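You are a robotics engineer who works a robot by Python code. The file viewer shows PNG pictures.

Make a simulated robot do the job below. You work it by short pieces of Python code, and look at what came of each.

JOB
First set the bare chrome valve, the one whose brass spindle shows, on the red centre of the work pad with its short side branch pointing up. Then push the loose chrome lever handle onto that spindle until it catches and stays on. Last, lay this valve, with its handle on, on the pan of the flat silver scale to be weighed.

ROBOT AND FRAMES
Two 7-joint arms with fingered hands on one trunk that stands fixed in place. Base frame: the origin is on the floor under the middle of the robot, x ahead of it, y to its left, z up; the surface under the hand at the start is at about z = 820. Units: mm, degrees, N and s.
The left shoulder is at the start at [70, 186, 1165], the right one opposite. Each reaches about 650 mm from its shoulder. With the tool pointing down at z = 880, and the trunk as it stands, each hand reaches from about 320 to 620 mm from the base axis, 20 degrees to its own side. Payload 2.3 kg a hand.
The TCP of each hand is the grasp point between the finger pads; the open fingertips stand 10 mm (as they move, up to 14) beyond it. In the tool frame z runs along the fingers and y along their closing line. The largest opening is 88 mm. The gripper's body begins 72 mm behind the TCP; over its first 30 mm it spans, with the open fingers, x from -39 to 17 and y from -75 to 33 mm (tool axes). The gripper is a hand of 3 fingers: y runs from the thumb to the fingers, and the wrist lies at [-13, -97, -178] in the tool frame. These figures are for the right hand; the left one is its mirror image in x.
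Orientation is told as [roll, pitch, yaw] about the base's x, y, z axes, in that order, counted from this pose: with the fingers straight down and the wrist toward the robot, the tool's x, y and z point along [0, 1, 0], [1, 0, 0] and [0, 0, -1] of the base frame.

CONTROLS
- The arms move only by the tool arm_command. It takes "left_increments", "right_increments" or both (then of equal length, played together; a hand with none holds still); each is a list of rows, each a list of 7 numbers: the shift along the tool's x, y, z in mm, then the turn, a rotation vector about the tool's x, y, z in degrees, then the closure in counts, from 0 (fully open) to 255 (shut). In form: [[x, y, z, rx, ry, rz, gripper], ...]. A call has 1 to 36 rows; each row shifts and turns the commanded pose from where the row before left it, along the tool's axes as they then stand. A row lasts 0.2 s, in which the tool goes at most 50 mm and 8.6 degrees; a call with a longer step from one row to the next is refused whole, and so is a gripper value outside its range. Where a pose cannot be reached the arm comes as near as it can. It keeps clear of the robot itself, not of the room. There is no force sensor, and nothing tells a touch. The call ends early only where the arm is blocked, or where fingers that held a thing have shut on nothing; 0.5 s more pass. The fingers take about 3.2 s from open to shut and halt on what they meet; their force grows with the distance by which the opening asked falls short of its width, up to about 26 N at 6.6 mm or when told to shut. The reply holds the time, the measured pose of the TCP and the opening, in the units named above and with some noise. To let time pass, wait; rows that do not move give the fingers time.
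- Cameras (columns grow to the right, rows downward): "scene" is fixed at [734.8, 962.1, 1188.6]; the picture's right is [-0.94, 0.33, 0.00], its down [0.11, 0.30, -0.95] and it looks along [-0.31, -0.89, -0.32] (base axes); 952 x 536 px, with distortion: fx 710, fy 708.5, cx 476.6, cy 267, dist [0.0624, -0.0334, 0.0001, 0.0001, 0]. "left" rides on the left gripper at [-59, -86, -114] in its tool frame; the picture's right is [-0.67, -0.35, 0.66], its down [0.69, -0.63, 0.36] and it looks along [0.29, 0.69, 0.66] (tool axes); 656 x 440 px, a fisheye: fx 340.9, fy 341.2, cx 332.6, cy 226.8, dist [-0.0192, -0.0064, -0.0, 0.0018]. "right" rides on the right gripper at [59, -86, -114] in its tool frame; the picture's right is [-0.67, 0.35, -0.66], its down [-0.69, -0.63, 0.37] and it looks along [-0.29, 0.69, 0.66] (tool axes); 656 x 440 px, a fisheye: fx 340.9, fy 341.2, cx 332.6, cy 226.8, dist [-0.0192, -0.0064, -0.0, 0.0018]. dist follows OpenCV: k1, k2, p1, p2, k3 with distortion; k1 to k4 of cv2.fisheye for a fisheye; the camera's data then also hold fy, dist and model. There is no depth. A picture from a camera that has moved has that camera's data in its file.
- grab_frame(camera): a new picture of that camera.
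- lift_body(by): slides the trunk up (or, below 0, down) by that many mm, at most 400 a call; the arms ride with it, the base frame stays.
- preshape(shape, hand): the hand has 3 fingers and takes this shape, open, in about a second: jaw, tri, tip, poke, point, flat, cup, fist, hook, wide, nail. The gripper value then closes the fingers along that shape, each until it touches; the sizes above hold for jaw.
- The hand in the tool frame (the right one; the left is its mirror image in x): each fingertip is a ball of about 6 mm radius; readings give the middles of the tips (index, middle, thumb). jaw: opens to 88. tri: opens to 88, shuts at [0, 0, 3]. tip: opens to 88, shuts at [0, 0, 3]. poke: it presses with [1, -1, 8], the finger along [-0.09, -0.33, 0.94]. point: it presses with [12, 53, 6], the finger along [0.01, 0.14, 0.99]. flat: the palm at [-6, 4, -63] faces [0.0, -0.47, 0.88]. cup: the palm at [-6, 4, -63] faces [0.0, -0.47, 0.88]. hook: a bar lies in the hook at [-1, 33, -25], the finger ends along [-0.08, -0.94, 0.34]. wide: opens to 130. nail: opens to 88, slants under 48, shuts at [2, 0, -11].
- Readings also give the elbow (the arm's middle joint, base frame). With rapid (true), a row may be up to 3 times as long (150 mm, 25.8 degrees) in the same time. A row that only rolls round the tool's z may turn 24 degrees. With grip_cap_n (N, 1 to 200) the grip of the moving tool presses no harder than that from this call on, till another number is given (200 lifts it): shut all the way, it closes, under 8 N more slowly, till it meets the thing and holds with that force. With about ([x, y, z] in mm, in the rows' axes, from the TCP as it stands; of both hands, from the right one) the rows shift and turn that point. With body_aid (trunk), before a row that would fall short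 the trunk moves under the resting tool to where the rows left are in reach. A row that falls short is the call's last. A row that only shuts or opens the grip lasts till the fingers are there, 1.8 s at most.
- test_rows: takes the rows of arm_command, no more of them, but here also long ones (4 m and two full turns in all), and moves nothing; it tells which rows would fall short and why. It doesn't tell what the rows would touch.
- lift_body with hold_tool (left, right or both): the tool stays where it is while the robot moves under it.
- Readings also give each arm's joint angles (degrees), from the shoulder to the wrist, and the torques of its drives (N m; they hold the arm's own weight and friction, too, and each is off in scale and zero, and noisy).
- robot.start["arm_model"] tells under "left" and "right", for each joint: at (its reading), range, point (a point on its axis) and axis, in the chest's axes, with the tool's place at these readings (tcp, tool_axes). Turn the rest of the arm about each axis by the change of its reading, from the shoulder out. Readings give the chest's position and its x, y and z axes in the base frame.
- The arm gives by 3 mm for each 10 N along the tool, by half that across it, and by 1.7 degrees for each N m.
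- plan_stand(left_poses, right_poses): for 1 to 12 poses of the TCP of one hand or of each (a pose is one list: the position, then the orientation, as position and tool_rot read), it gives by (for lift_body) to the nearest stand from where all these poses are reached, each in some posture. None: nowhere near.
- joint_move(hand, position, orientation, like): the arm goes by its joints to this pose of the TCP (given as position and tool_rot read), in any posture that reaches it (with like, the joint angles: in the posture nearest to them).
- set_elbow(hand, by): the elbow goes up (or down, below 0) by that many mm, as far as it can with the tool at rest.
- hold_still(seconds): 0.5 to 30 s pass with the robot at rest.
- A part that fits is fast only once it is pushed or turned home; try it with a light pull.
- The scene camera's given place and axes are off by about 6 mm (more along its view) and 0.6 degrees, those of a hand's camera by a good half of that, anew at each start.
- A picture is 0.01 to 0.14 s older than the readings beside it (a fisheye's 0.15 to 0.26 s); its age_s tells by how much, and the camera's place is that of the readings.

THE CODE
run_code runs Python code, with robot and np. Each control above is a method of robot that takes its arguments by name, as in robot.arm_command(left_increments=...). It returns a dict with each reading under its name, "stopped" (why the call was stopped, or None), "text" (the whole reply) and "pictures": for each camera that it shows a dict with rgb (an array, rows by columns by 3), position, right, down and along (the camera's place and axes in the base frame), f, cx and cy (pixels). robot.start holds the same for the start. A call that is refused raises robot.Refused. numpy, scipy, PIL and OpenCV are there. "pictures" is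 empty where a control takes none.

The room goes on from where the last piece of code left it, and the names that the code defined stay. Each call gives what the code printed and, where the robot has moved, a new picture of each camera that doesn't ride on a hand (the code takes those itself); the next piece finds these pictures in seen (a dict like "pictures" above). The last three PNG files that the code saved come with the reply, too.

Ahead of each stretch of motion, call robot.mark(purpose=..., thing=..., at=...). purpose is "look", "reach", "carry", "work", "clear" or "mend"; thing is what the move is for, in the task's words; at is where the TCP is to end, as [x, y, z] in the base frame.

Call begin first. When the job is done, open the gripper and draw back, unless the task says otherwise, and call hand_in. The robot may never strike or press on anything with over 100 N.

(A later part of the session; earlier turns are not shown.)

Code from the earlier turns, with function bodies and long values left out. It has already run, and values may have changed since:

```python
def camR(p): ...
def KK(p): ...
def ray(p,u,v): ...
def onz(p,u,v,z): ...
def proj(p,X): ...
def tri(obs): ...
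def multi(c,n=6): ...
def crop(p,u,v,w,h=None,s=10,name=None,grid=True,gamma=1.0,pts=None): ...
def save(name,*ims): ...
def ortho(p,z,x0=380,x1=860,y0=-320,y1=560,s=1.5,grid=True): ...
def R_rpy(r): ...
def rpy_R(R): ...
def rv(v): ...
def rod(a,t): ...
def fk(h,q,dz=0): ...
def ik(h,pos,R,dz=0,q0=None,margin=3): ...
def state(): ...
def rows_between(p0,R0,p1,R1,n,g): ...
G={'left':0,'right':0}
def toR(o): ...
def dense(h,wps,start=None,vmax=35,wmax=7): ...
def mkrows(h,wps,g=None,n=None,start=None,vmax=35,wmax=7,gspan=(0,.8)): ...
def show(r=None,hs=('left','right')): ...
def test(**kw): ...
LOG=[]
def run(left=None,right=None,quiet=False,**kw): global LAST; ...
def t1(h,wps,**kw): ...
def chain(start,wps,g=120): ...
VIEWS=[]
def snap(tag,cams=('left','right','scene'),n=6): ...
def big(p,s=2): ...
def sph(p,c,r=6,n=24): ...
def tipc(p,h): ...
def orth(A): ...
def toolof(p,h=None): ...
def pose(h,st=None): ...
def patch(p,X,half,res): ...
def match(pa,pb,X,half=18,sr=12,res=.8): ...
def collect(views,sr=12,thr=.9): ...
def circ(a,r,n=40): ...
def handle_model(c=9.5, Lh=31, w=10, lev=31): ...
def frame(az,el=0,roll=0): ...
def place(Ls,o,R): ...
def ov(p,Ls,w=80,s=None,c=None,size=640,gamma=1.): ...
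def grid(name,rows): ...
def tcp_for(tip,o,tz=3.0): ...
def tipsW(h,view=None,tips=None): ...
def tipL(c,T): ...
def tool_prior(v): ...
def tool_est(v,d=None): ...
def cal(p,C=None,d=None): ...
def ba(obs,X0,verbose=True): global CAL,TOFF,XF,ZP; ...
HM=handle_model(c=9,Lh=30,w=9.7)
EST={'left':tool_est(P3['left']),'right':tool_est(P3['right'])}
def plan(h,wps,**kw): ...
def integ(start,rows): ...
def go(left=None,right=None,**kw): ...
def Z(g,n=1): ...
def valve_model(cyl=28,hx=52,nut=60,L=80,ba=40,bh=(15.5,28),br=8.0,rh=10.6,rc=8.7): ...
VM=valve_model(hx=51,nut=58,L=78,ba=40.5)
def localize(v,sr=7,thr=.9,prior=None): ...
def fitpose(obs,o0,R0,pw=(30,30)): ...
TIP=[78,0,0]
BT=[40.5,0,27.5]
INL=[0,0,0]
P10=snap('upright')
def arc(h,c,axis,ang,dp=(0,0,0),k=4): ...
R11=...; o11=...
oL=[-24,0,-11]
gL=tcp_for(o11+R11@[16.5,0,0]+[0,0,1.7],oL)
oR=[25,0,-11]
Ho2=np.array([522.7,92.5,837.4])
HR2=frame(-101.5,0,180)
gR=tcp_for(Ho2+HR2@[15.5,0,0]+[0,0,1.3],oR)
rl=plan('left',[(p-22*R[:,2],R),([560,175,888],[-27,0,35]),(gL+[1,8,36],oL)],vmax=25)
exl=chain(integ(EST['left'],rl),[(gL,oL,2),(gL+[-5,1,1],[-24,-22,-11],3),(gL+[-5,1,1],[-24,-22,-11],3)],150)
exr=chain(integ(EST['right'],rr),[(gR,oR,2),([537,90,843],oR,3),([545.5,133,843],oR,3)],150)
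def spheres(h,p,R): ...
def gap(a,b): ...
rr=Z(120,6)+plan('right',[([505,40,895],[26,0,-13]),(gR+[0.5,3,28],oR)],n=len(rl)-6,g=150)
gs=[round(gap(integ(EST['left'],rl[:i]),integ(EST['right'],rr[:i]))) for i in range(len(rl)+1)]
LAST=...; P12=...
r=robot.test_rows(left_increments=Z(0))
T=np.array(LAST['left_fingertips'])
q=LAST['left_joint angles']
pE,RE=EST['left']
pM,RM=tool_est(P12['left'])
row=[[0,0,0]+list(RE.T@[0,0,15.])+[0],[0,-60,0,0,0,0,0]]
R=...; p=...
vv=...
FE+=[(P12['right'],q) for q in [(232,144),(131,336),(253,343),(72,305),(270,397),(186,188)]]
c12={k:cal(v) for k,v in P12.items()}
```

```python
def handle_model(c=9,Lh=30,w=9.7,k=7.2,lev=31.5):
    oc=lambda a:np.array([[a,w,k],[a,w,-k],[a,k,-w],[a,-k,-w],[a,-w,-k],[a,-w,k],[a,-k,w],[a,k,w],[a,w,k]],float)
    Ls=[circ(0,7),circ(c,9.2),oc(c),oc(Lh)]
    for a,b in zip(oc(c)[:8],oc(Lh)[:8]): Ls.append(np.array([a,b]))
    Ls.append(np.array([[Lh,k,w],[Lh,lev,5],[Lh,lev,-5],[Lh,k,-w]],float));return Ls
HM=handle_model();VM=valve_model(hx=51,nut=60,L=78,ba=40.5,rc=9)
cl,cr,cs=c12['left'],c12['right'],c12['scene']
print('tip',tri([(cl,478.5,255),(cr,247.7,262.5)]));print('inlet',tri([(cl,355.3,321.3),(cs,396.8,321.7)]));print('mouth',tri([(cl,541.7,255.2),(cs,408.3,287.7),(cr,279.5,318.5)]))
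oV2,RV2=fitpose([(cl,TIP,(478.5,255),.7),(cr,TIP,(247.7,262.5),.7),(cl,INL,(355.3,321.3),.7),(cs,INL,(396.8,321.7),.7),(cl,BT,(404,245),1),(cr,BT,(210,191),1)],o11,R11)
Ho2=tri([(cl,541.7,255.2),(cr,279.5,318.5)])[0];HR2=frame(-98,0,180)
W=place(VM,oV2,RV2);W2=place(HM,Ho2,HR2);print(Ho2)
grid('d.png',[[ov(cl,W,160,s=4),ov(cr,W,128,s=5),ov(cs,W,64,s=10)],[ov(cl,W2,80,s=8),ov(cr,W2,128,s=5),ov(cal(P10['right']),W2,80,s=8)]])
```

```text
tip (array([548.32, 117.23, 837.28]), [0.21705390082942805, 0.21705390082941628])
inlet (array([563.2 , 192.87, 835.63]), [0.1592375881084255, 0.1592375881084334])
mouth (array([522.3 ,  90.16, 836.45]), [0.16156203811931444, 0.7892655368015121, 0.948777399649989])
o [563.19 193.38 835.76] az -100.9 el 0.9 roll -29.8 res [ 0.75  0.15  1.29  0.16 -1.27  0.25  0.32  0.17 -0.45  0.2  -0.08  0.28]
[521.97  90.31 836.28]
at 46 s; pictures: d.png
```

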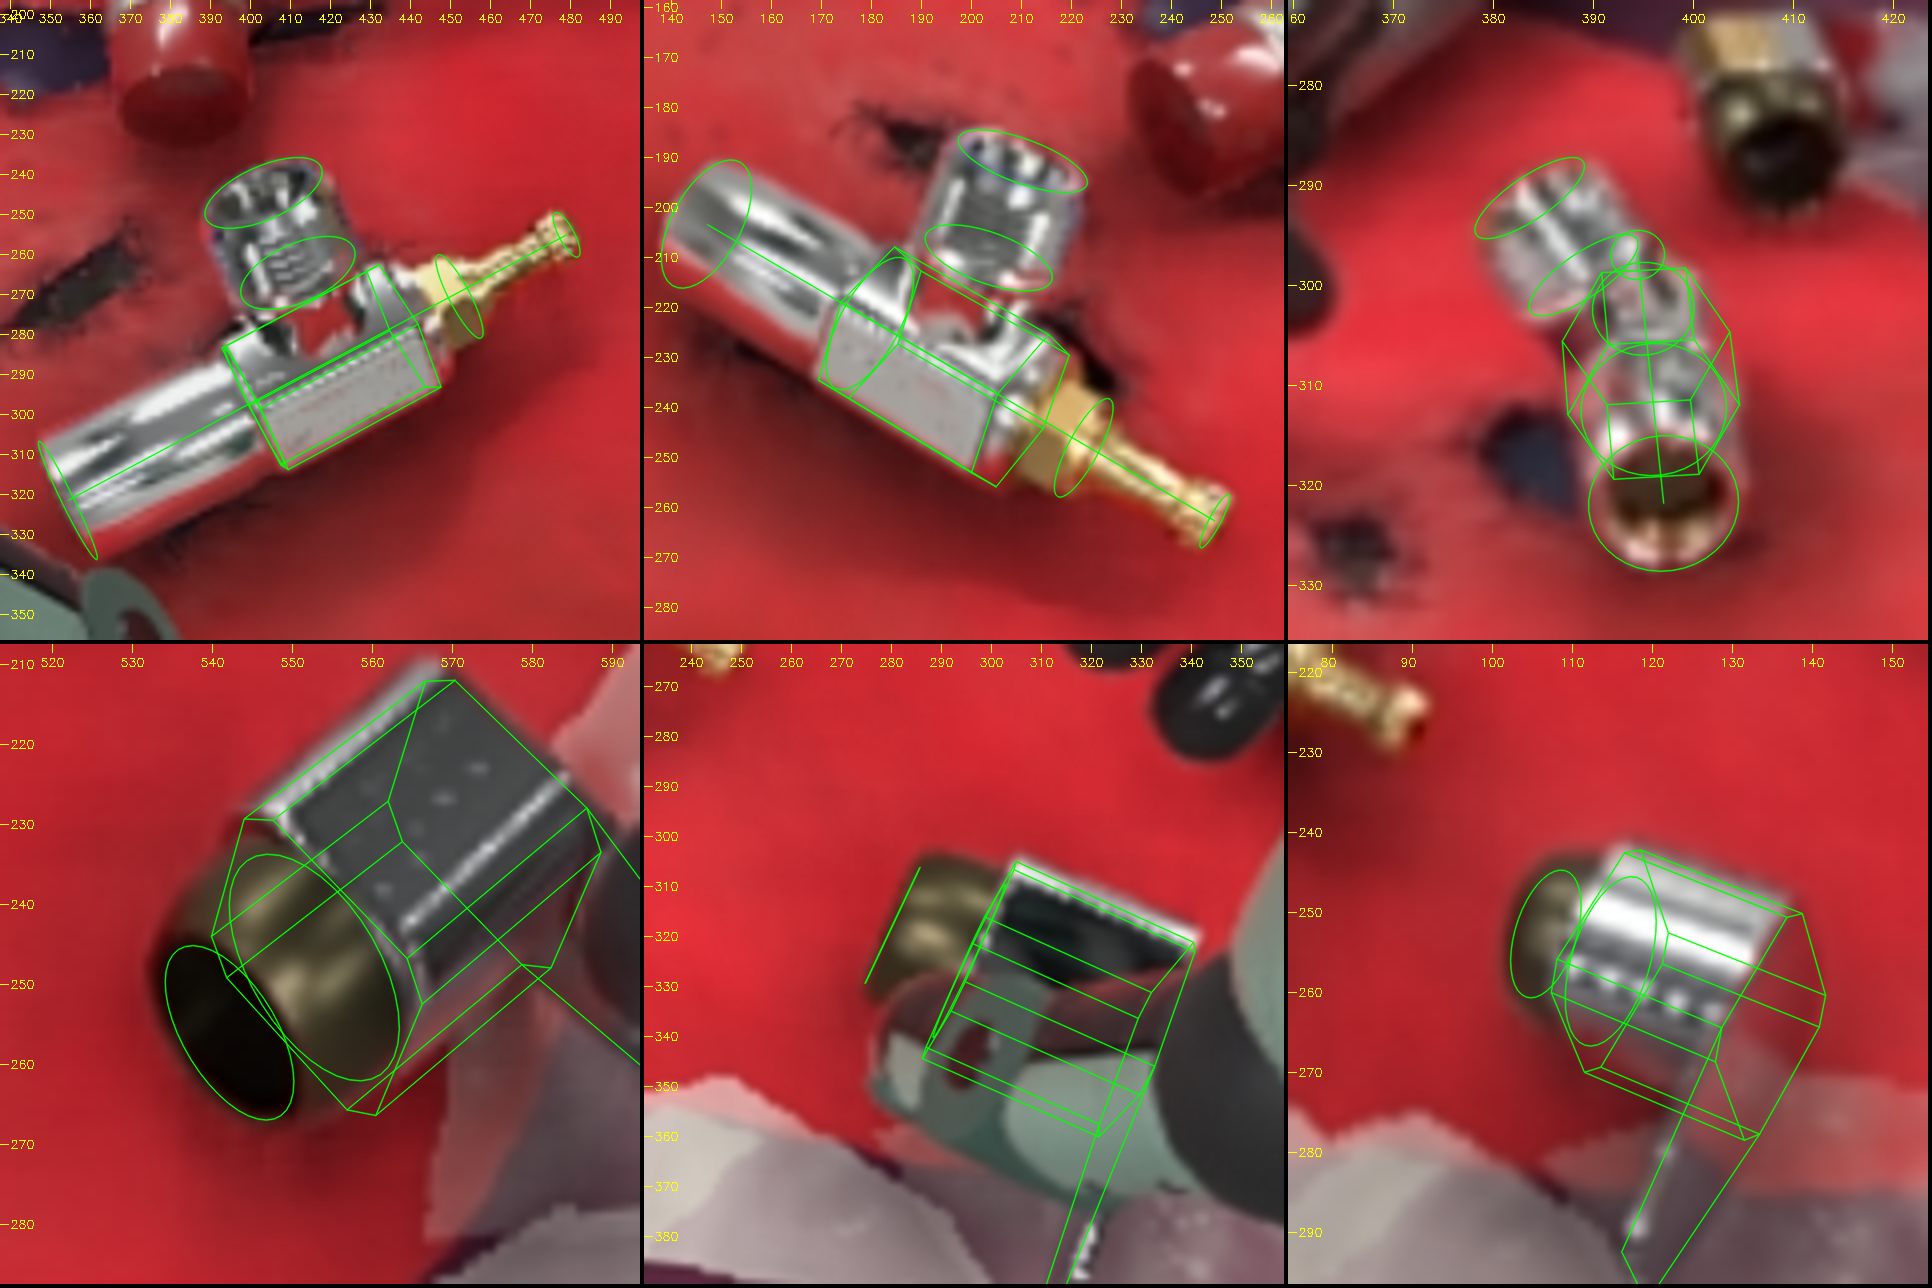

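```python
EST['left']=tool_est(P12['left']);EST['right']=tool_est(P12['right'])
EST['right']=(EST['right'][0]-[0,0,.7],EST['right'][1])
Ho2=np.array([522.2,90.3,836.8]);oV2=np.array([563.2,193.2,836.3]);RV2=frame(-101,0,-30)
oL=[-21,0,-7];gL=tcp_for(oV2+RV2@[17,0,0]+[0,0,1.5],oL)+[0.5,0,0]
oR=[26,-2,-8];gR=tcp_for(Ho2+HR2@[15.7,0,0]+[0,0,1.3],oR)+[0.5,0,0]
rl=plan('left',[(gL+[0,4,18],oL),(gL,oL)],g=155,n=10)
rr=plan('right',[(gR+[0,2,14],oR),(gR,oR)],n=10)
exl=chain(integ(EST['left'],rl),[(gL+[-12,-6,1],[-21,-22,-7],3),(gL+[-12,-6,1],[-21,-22,-7],3)],155)
exr=chain(integ(EST['right'],rr),[([536,85,843],oR,3),([542,128,843],oR,3)],150)
print(gap((gL+[-12,-6,1],R_rpy([-21,-22,-7])),(np.array([542,128,843]),R_rpy(oR))),ik('right',np.array([542,128,843]),R_rpy(oR),-140,LAST['right_joint angles']))
if test(left=rl+exl,right=rr+exr):
    robot.mark(purpose='reach',thing='loose chrome lever handle, and the valve to steady it',at=[float(x) for x in gR])
    go(left=rl,right=rr)
    P13=snap('at2')
    for h in('left','right'): localize(P13[h])
    c13={k:cal(v) for k,v in P13.items()}
    W=place(VM,oV2,RV2);W2=place(HM,Ho2,HR2)
    TL=c13['left']['tool'][0]+np.array(LAST['left_fingertips'])@c13['left']['tool'][1].T;TR=c13['right']['tool'][0]+np.array(LAST['right_fingertips'])@c13['right']['tool'][1].T
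    print((TL-oV2)@frame(-101));print((TR-Ho2)@frame(-98))
    grid('d.png',[[ov(c13['left'],W+tipL(c13['left'],TL),200,s=3),ov(c13['right'],W+tipL(c13['right'],TL),160,s=4),ov(c13['scene'],W+tipL(c13['scene'],TL),80,s=8)],[ov(c13['left'],W2+tipL(c13['left'],TR),128,s=5),ov(c13['right'],W2+tipL(c13['right'],TR),160,s=4)]])
```

```text
18.012215713550034 (array([101.67, -20.  ,  46.71,  41.77, -82.33, -33.59,  90.24]), np.float64(0.0010658690012800944))
every row is in reach
left fingertips at the last pose, as now bent (base frame): [[593.0, 158.0, 860.0], [595.0, 171.0, 853.0], [503.0, 174.0, 822.0]]
right fingertips at the last pose, as now bent (base frame): [[566.0, 130.0, 843.0], [564.0, 118.0, 837.0], [517.0, 132.0, 840.0]]
t 48.8 stopped None chest z 1025.7
left [560.1, 176.7, 841.4] [-20.9, 0.0, -6.7] w 33.3 tips [[-4.6, 23.5, 4.0], [9.1, 22.8, 2.4], [-0.5, -23.5, 2.7]] 
   q [79.0, 38.2, 107.3, 59.9, 87.1, 53.6, -162.8] tau [7.49, 0.31, 2.68, 0.34, 0.2, -0.39, 0.01]
right [520.0, 74.0, 839.8] [25.9, -1.7, -7.9] w 36.6 tips [[4.9, 24.3, 2.1], [-9.3, 23.4, 2.0], [-0.2, -25.0, 1.5]] 
   q [118.6, -12.9, 32.3, 73.9, -97.9, -19.7, 123.4] tau [10.05, 1.22, 0.8, -1.84, -0.23, -0.02, 0.07]
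  est left [560.59 177.58 840.6 ] [-21.   0.  -7.] fk [559.7  175.84 844.41] [-20.72  -0.37  -6.75]
  est right [520.24  73.46 840.79] [26. -2. -8.] fk [518.65  73.51 842.03] [25.92 -2.03 -8.09]
loc left 6 d [ 2.    0.78  0.63  0.07 -0.11  0.04] res 0.32295970402437035 [561.26 177.29 842.05] [-20.87  -0.11  -6.64]
loc right 13 d [ 0.59  0.49  0.28 -0.03 -0.08  0.06] res 0.3780664684827286 [521.02  73.82 839.92] [25.83 -1.82 -7.89]
[[ 19.9   25.     3.7 ]
 [  6.62  23.3    0.31]
 [ 19.19 -22.19   3.36]]
[[ 11.11  25.4    4.14]
 [ 23.94  24.71  -1.99]
 [ 16.06 -23.82   0.89]]
at 49 s; pictures: scene, d.png
```

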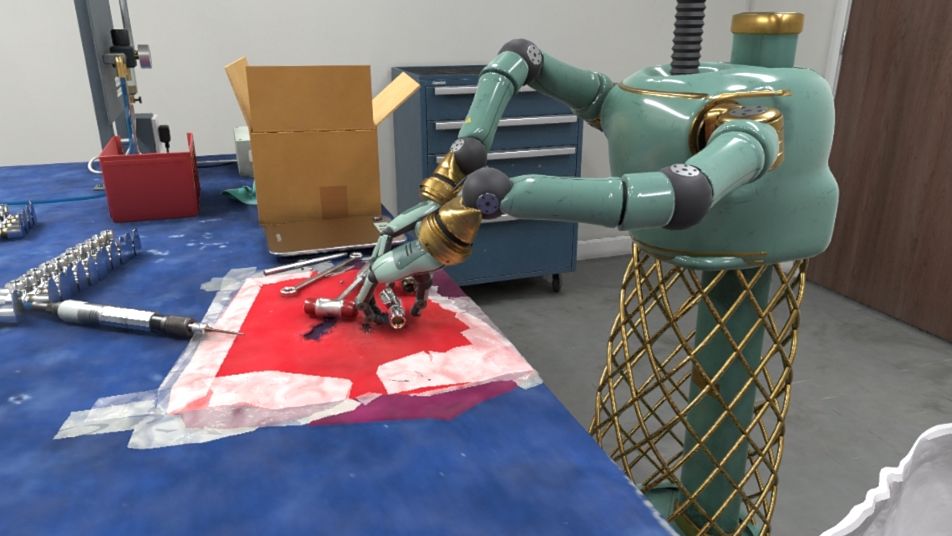

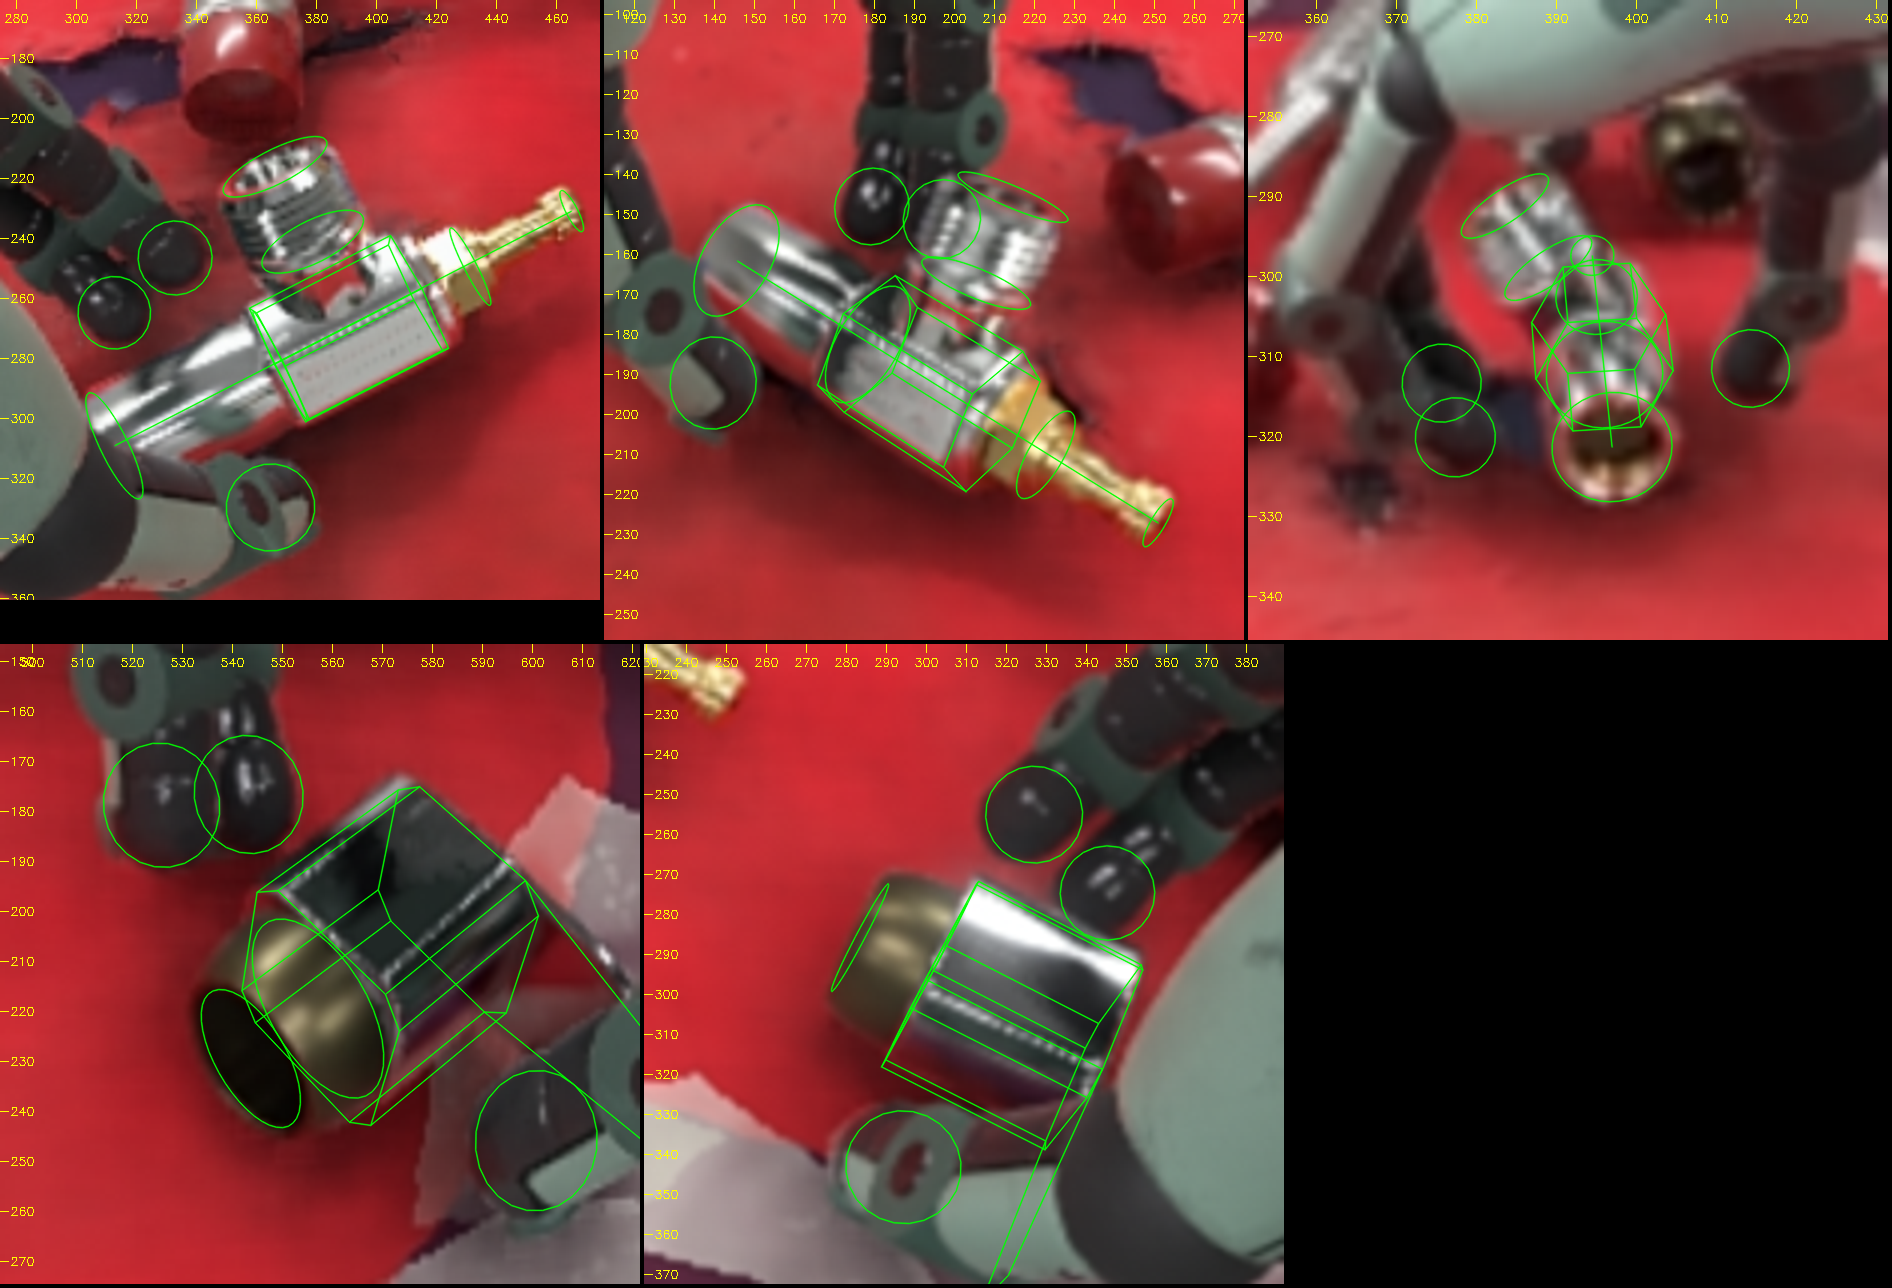

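```python
EST['left']=tool_est(P13['left']);EST['right']=tool_est(P13['right'])
rl=plan('left',[(EST['left'][0]+[-0.5,0,-1.8],None)],n=1,g=170)+Z(255);rr=Z(165)+Z(255)
go(left=rl,right=rr,grip_cap_n=200)
P14=snap('grip2')
for h in('left','right'): localize(P14[h])
c14={k:cal(v) for k,v in P14.items()}
def both(c,W,W2,name='d.png'):
    grid(name,[[ov(c['left'],W,200,s=3),ov(c['right'],W,160,s=4),ov(c['scene'],W,80,s=8)],[ov(c['left'],W2,128,s=5),ov(c['right'],W2,160,s=4)]])
both(c14,W,W2)
```

```text
t 51.2 stopped None chest z 1025.7
left [560.6, 175.8, 839.0] [-20.9, 0.0, -6.7] w 14.1 tips [[-5.5, 11.0, 1.5], [8.4, 9.9, 3.6], [-0.6, -15.0, 1.1]] 
   q [78.7, 38.3, 107.2, 60.2, 87.0, 53.2, -162.7] tau [7.1, 0.23, 2.22, 0.82, 0.15, -0.22, 0.03]
right [519.9, 74.1, 839.5] [25.9, -1.7, -7.9] w 16.2 tips [[5.0, 14.2, 3.1], [-9.0, 15.1, 4.5], [0.2, -13.0, 2.0]] 
   q [118.5, -12.9, 32.3, 73.8, -97.9, -19.7, 123.4] tau [9.8, 1.54, 0.91, -2.04, -0.2, -0.01, 0.03]
  est left [560.76 177.29 840.25] [-20.87  -0.11  -6.64] fk [559.32 175.28 842.41] [-20.72  -0.45  -6.81]
  est right [521.02  73.82 839.92] [25.83 -1.82 -7.89] fk [518.85  73.55 841.75] [25.96 -2.01 -8.13]
loc left 6 d [-0.84  0.34  1.36  0.09 -0.1   0.07] res 0.3309408889552543 [559.01 176.   840.32] [-20.84  -0.1   -6.64]
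loc right 13 d [-0.28  0.51  1.04 -0.04 -0.02  0.06] res 0.29974759704226983 [520.03  73.94 840.42] [25.81 -1.75 -7.89]
at 51 s; pictures: scene, d.png
```

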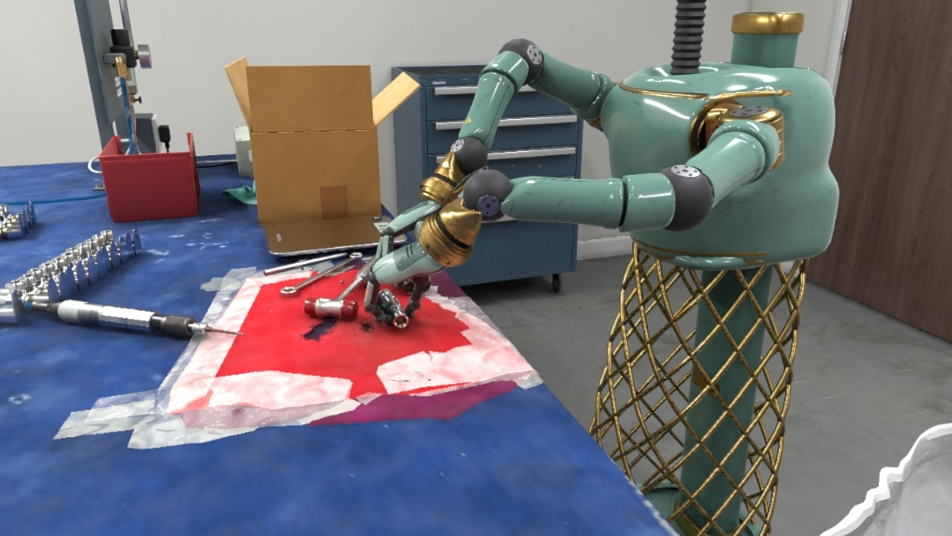

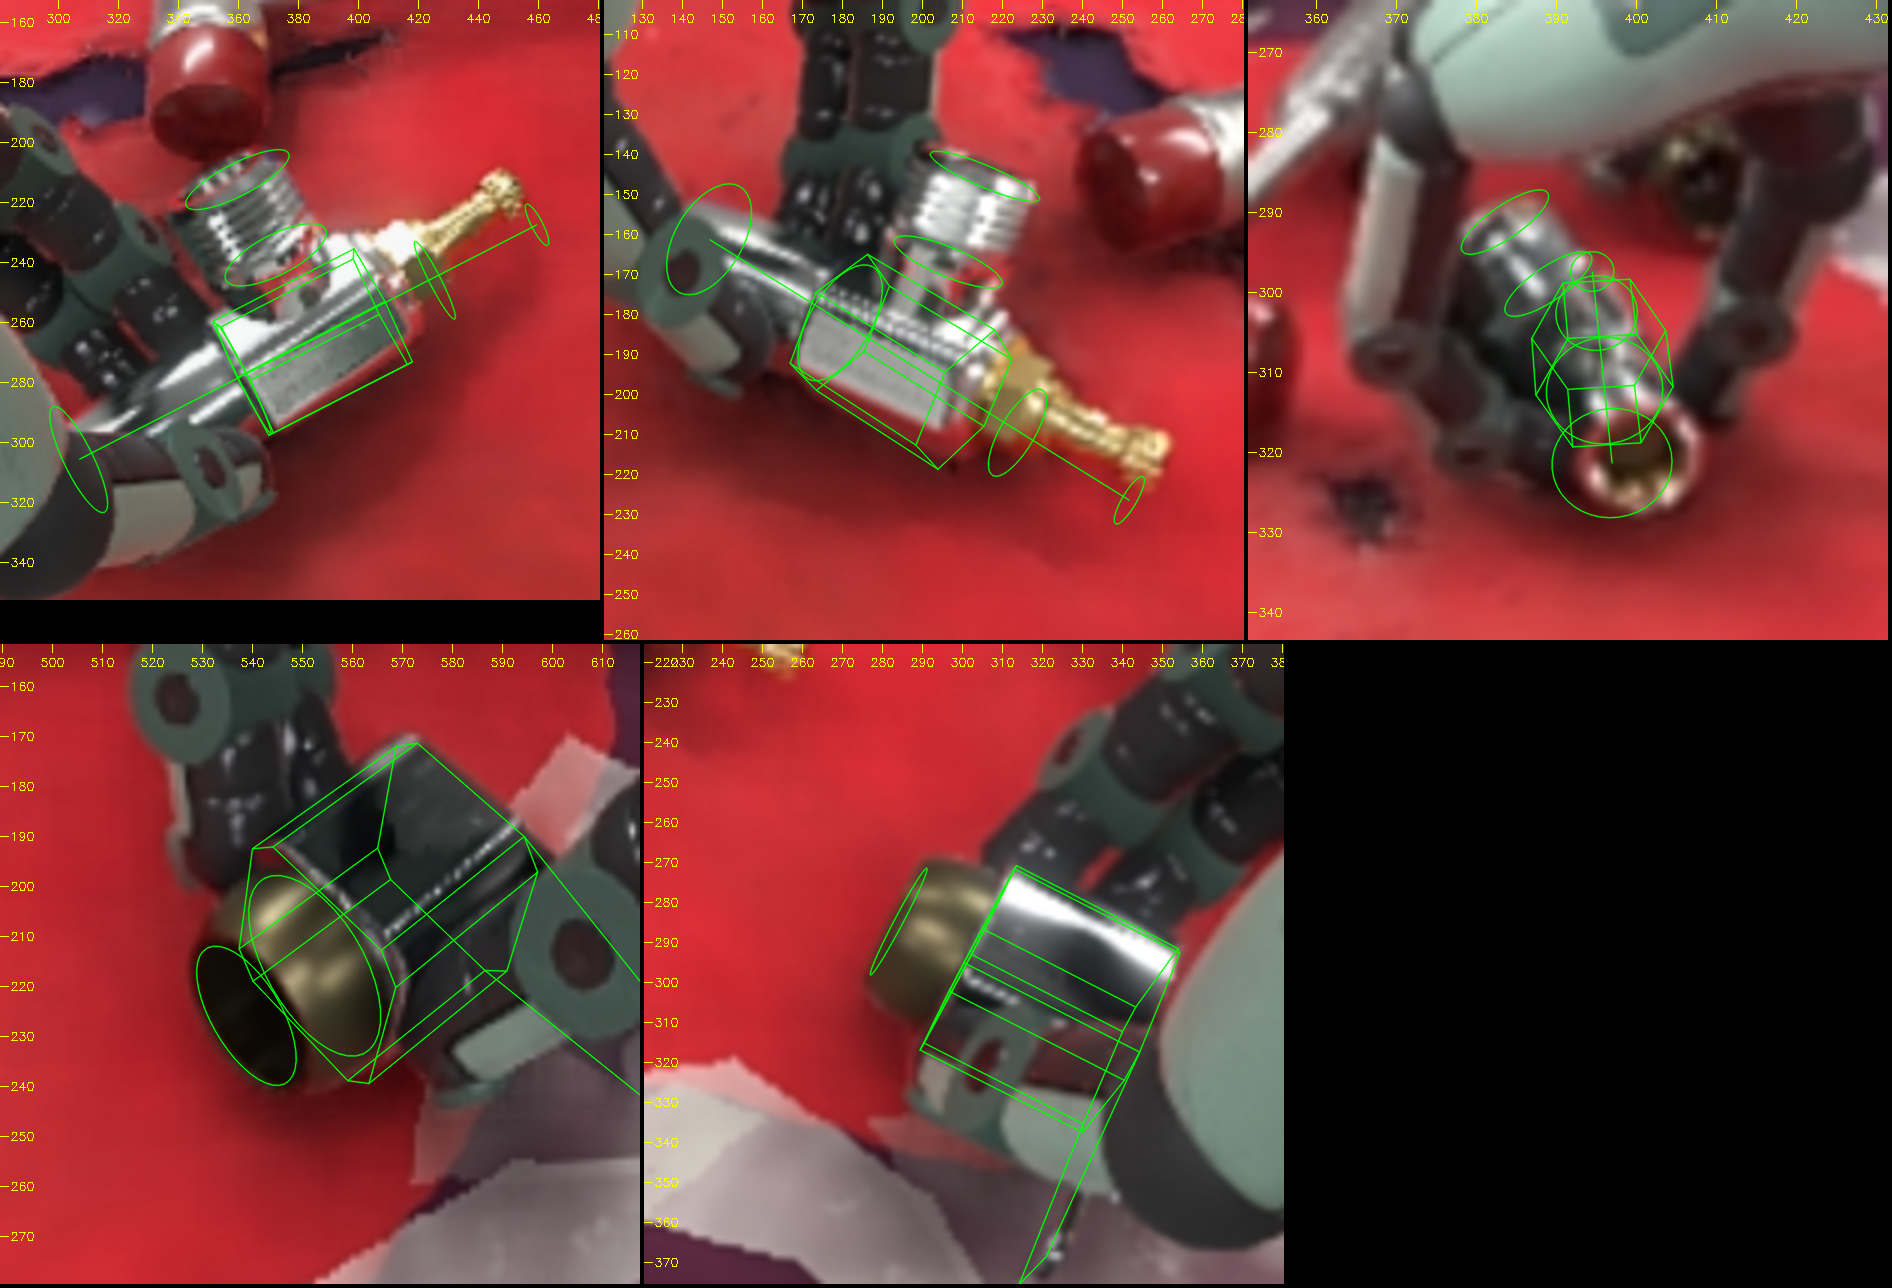

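```python
cl,cr,cs=c14['left'],c14['right'],c14['scene']
oV3,RV3=fitpose([(cl,TIP,(449.5,215),.7),(cr,TIP,(258.5,215.5),.7),(cs,INL,(400.3,320.5),.7),(cl,BT,(357,213),1),(cr,BT,(214.5,146),1),(cl,[28,-9.18,-5.3],(372,297.5),1),(cr,[28,-9.18,-5.3],(168.5,191),1)],oV2,RV2)
W=place(VM,oV3,RV3);both(c14,W,W2)
```

```text
o [559.17 193.72 837.53] az -92.0 el -0.8 roll -23.4 res [-0.34  1.6   0.59  1.71 -0.02 -0.54 -1.57 -0.33 -1.88 -3.67  0.98 -2.23  1.05  2.55]
at 51 s; pictures: d.png
```

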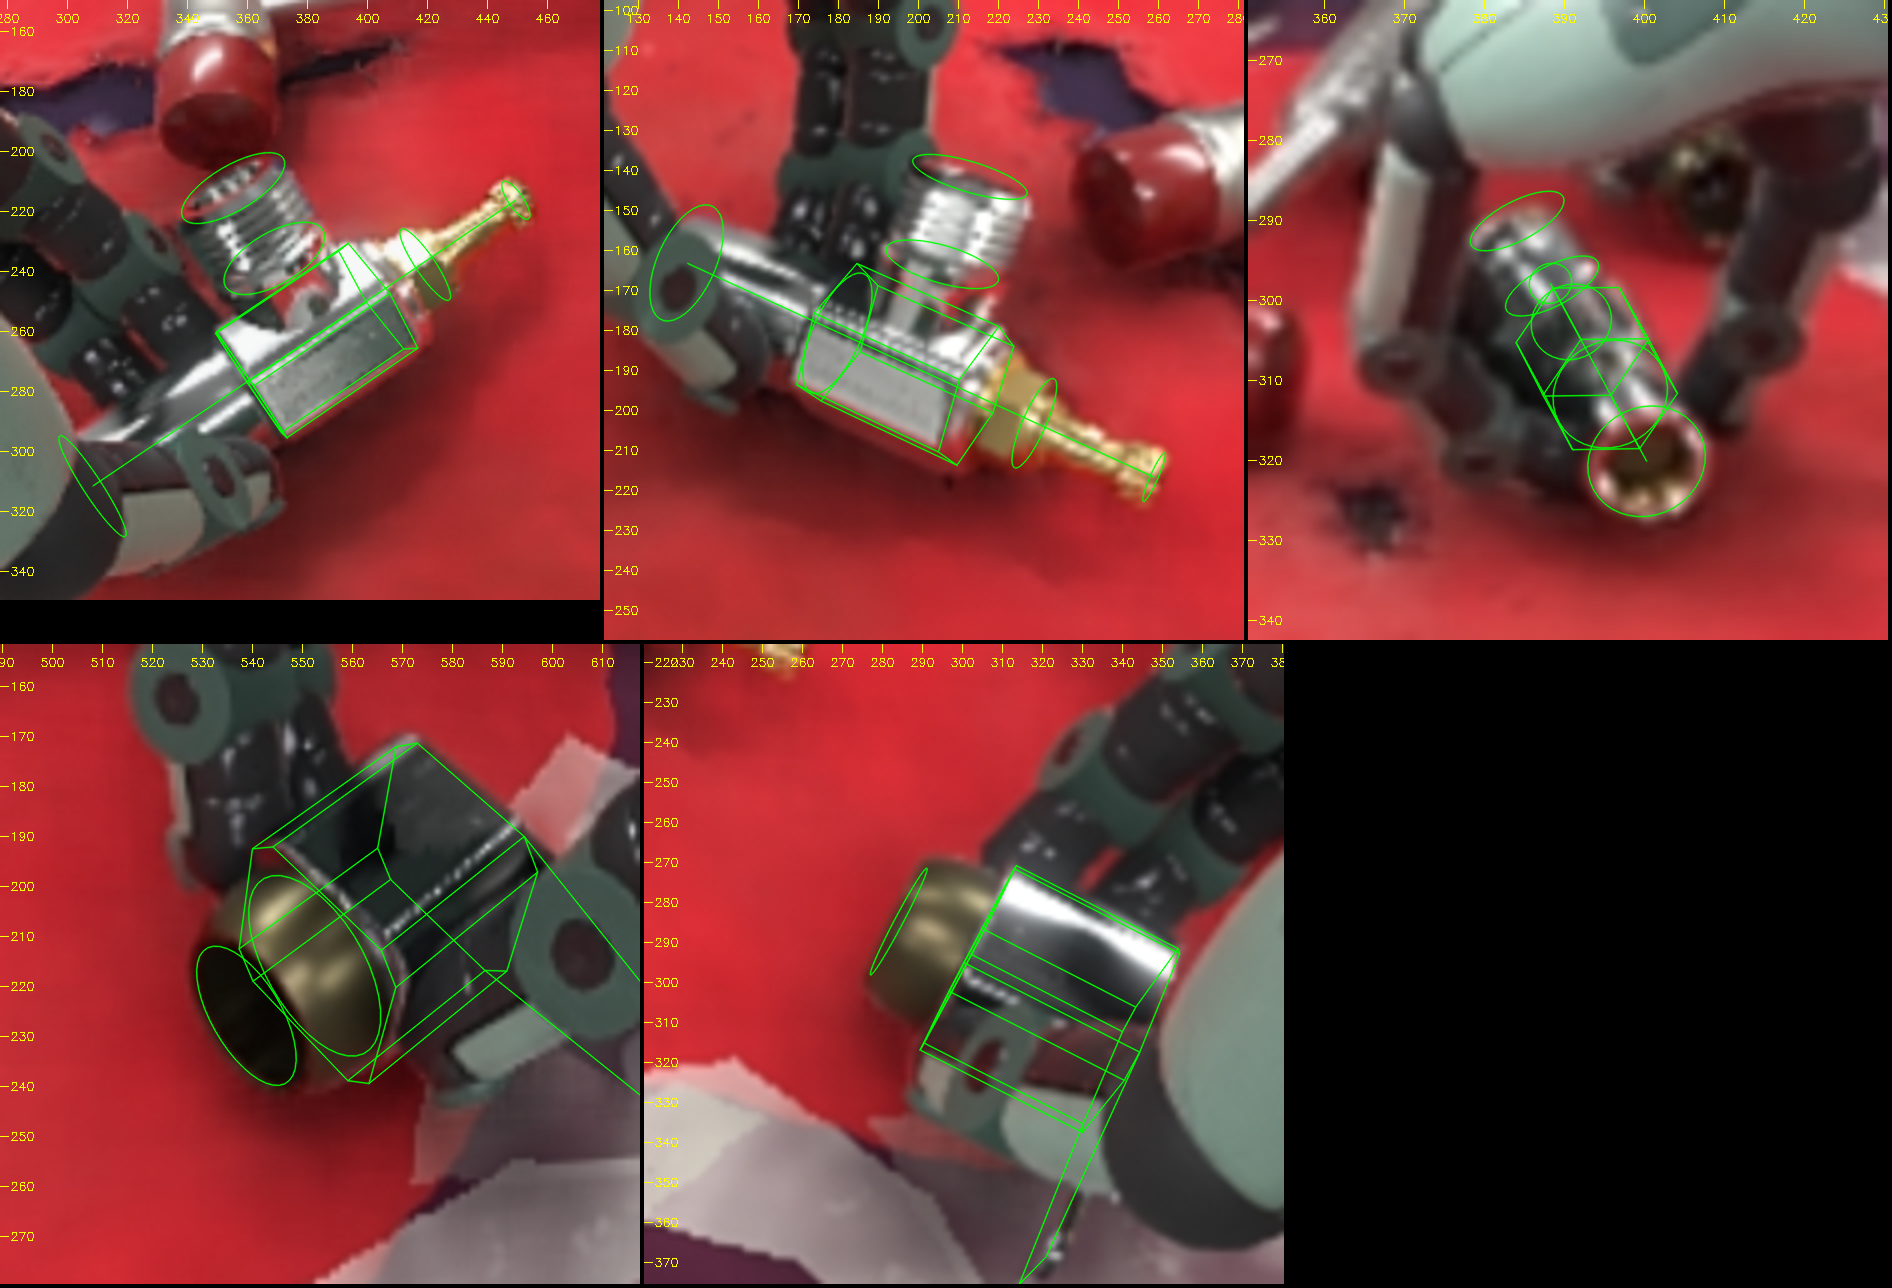

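```python
oV3,RV3=fitpose([(cl,TIP,(449.5,215),.7),(cr,TIP,(258.5,215.5),.7),(cs,INL,(400.3,320.5),.7),(cl,BT,(357,213),1),(cr,BT,(214.5,146),1)],oV2,RV2)
EST['left']=tool_est(P14['left']);EST['right']=tool_est(P14['right'])
def rel(T,o,R): return T[1].T@(o-T[0]),T[1].T@R
def tool_for(relp,o,R):
    Rt=R@relp[1].T;return o-Rt@relp[0],Rt
def obj(T,relp): return T[0]+T[1]@relp[0],T[1]@relp[1]
Vrel=rel(EST['left'],oV3,RV3);Hrel=rel(EST['right'],Ho2+[0.5,0,0],HR2)
RVt=frame(-94,0,-4);oVt=np.array([547,148,837.9])-RVt@[40.5,0,0]
TLt=tool_for(Vrel,oVt,RVt)
RHt=frame(-94,0,180);TRt=tool_for(Hrel,oVt+RVt@[78+7,0,0]+[0,0,.3],RHt)
print(TLt[0],rpy_R(TLt[1]),TRt[0],rpy_R(TRt[1]),ik('left',*TLt,-140,LAST['left_joint angles']))
rl=plan('left',[((EST['left'][0]+TLt[0])/2+[0,0,.6],orth(EST['left'][1]+TLt[1])),TLt],n=8)
rr=plan('right',[(EST['right'][0]+[3,-1,5],None),TRt],n=8)
ax=RVt[:,0]
exr=chain(TRt,[(TRt[0]-38*ax,TRt[1],4)],255)
print(gap(TLt,(TRt[0]-38*ax,TRt[1])),ik('right',TRt[0]-38*ax,TRt[1],-140,LAST['right_joint angles']))
if test(left=rl+Z(255,4),right=rr+exr):
    robot.mark(purpose='carry',thing='loose chrome lever handle',at=[float(x) for x in TRt[0]])
    go(left=rl,right=rr)
    P15=snap('align')
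    for h in('left','right'): localize(P15[h])
    c15={k:cal(v) for k,v in P15.items()}
    W=place(VM,*obj(c15['left']['tool'],Vrel));W2=place(HM,*obj(c15['right']['tool'],Hrel));both(c15,W,W2)
    m=oVt+RVt@[65,0,0]
    grid('a.png',[[ov(c15['left'],[],220,s=4,c=m),ov(c15['right'],[],220,s=4,c=m)]])
```

```text
o [559.   193.24 836.66] az -91.4 el -0.6 roll -23.0 res [-0.44  0.68  2.25  2.09  0.08  0.16 -0.67  0.09 -1.4  -2.59]
[547.76 171.31 841.69] [-19.67 -19.11  -9.59] [542.37  87.1  841.82] [25.81 -1.75 -3.89] (array([  66.98,   51.67,  110.13,   84.66,   71.56,   31.35, -153.22]), np.float64(0.0004474536237978104))
20.02924947223157 (array([ 99.49, -17.94,  50.17,  39.5 , -79.75, -32.54,  79.67]), np.float64(0.0015108025969827817))
every row is in reach
left fingertips at the last pose, as now bent (base frame): [[558.0, 164.0, 844.0], [561.0, 175.0, 837.0], [535.0, 171.0, 834.0]]
right fingertips at the last pose, as now bent (base frame): [[559.0, 129.0, 842.0], [559.0, 117.0, 836.0], [531.0, 126.0, 840.0]]
t 53.2 stopped None chest z 1025.4
left [549.1, 171.4, 840.6] [-19.6, -19.1, -9.9] w 13.0 tips [[-5.5, 11.0, 1.5], [8.1, 9.9, 3.9], [-0.6, -15.0, 1.1]] 
   q [67.2, 51.6, 110.0, 84.6, 72.1, 31.3, -153.9] tau [6.66, 0.61, 2.76, 0.49, 0.13, -0.34, -0.02]
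right [542.2, 85.4, 841.6] [25.8, -2.0, -3.7] w 16.1 tips [[5.0, 14.2, 3.1], [-9.0, 15.1, 4.5], [0.2, -13.0, 2.0]] 
   q [109.8, -10.7, 39.6, 59.4, -82.3, -22.5, 93.4] tau [10.01, 1.41, 1.49, -2.09, -0.13, 0.34, -0.01]
  est left [547.76 171.31 841.69] [-19.67 -19.11  -9.59] fk [547.77 170.27 843.01] [-19.55 -19.25 -10.02]
  est right [542.37  87.1  841.82] [25.81 -1.75 -3.89] fk [540.52  85.25 843.73] [25.87 -2.16 -3.77]
loc left 9 d [-0.97  0.55  0.89 -0.14  0.24  0.24] res 0.5645363119831046 [547.15 171.51 841.79] [-19.81 -18.85  -9.64]
loc right 14 d [-1.22  0.14  1.38  0.02 -0.22 -0.43] res 0.2673913800644101 [541.71  85.73 842.78] [25.75 -2.17 -4.11]
at 53 s; pictures: scene, d.png, a.png
```

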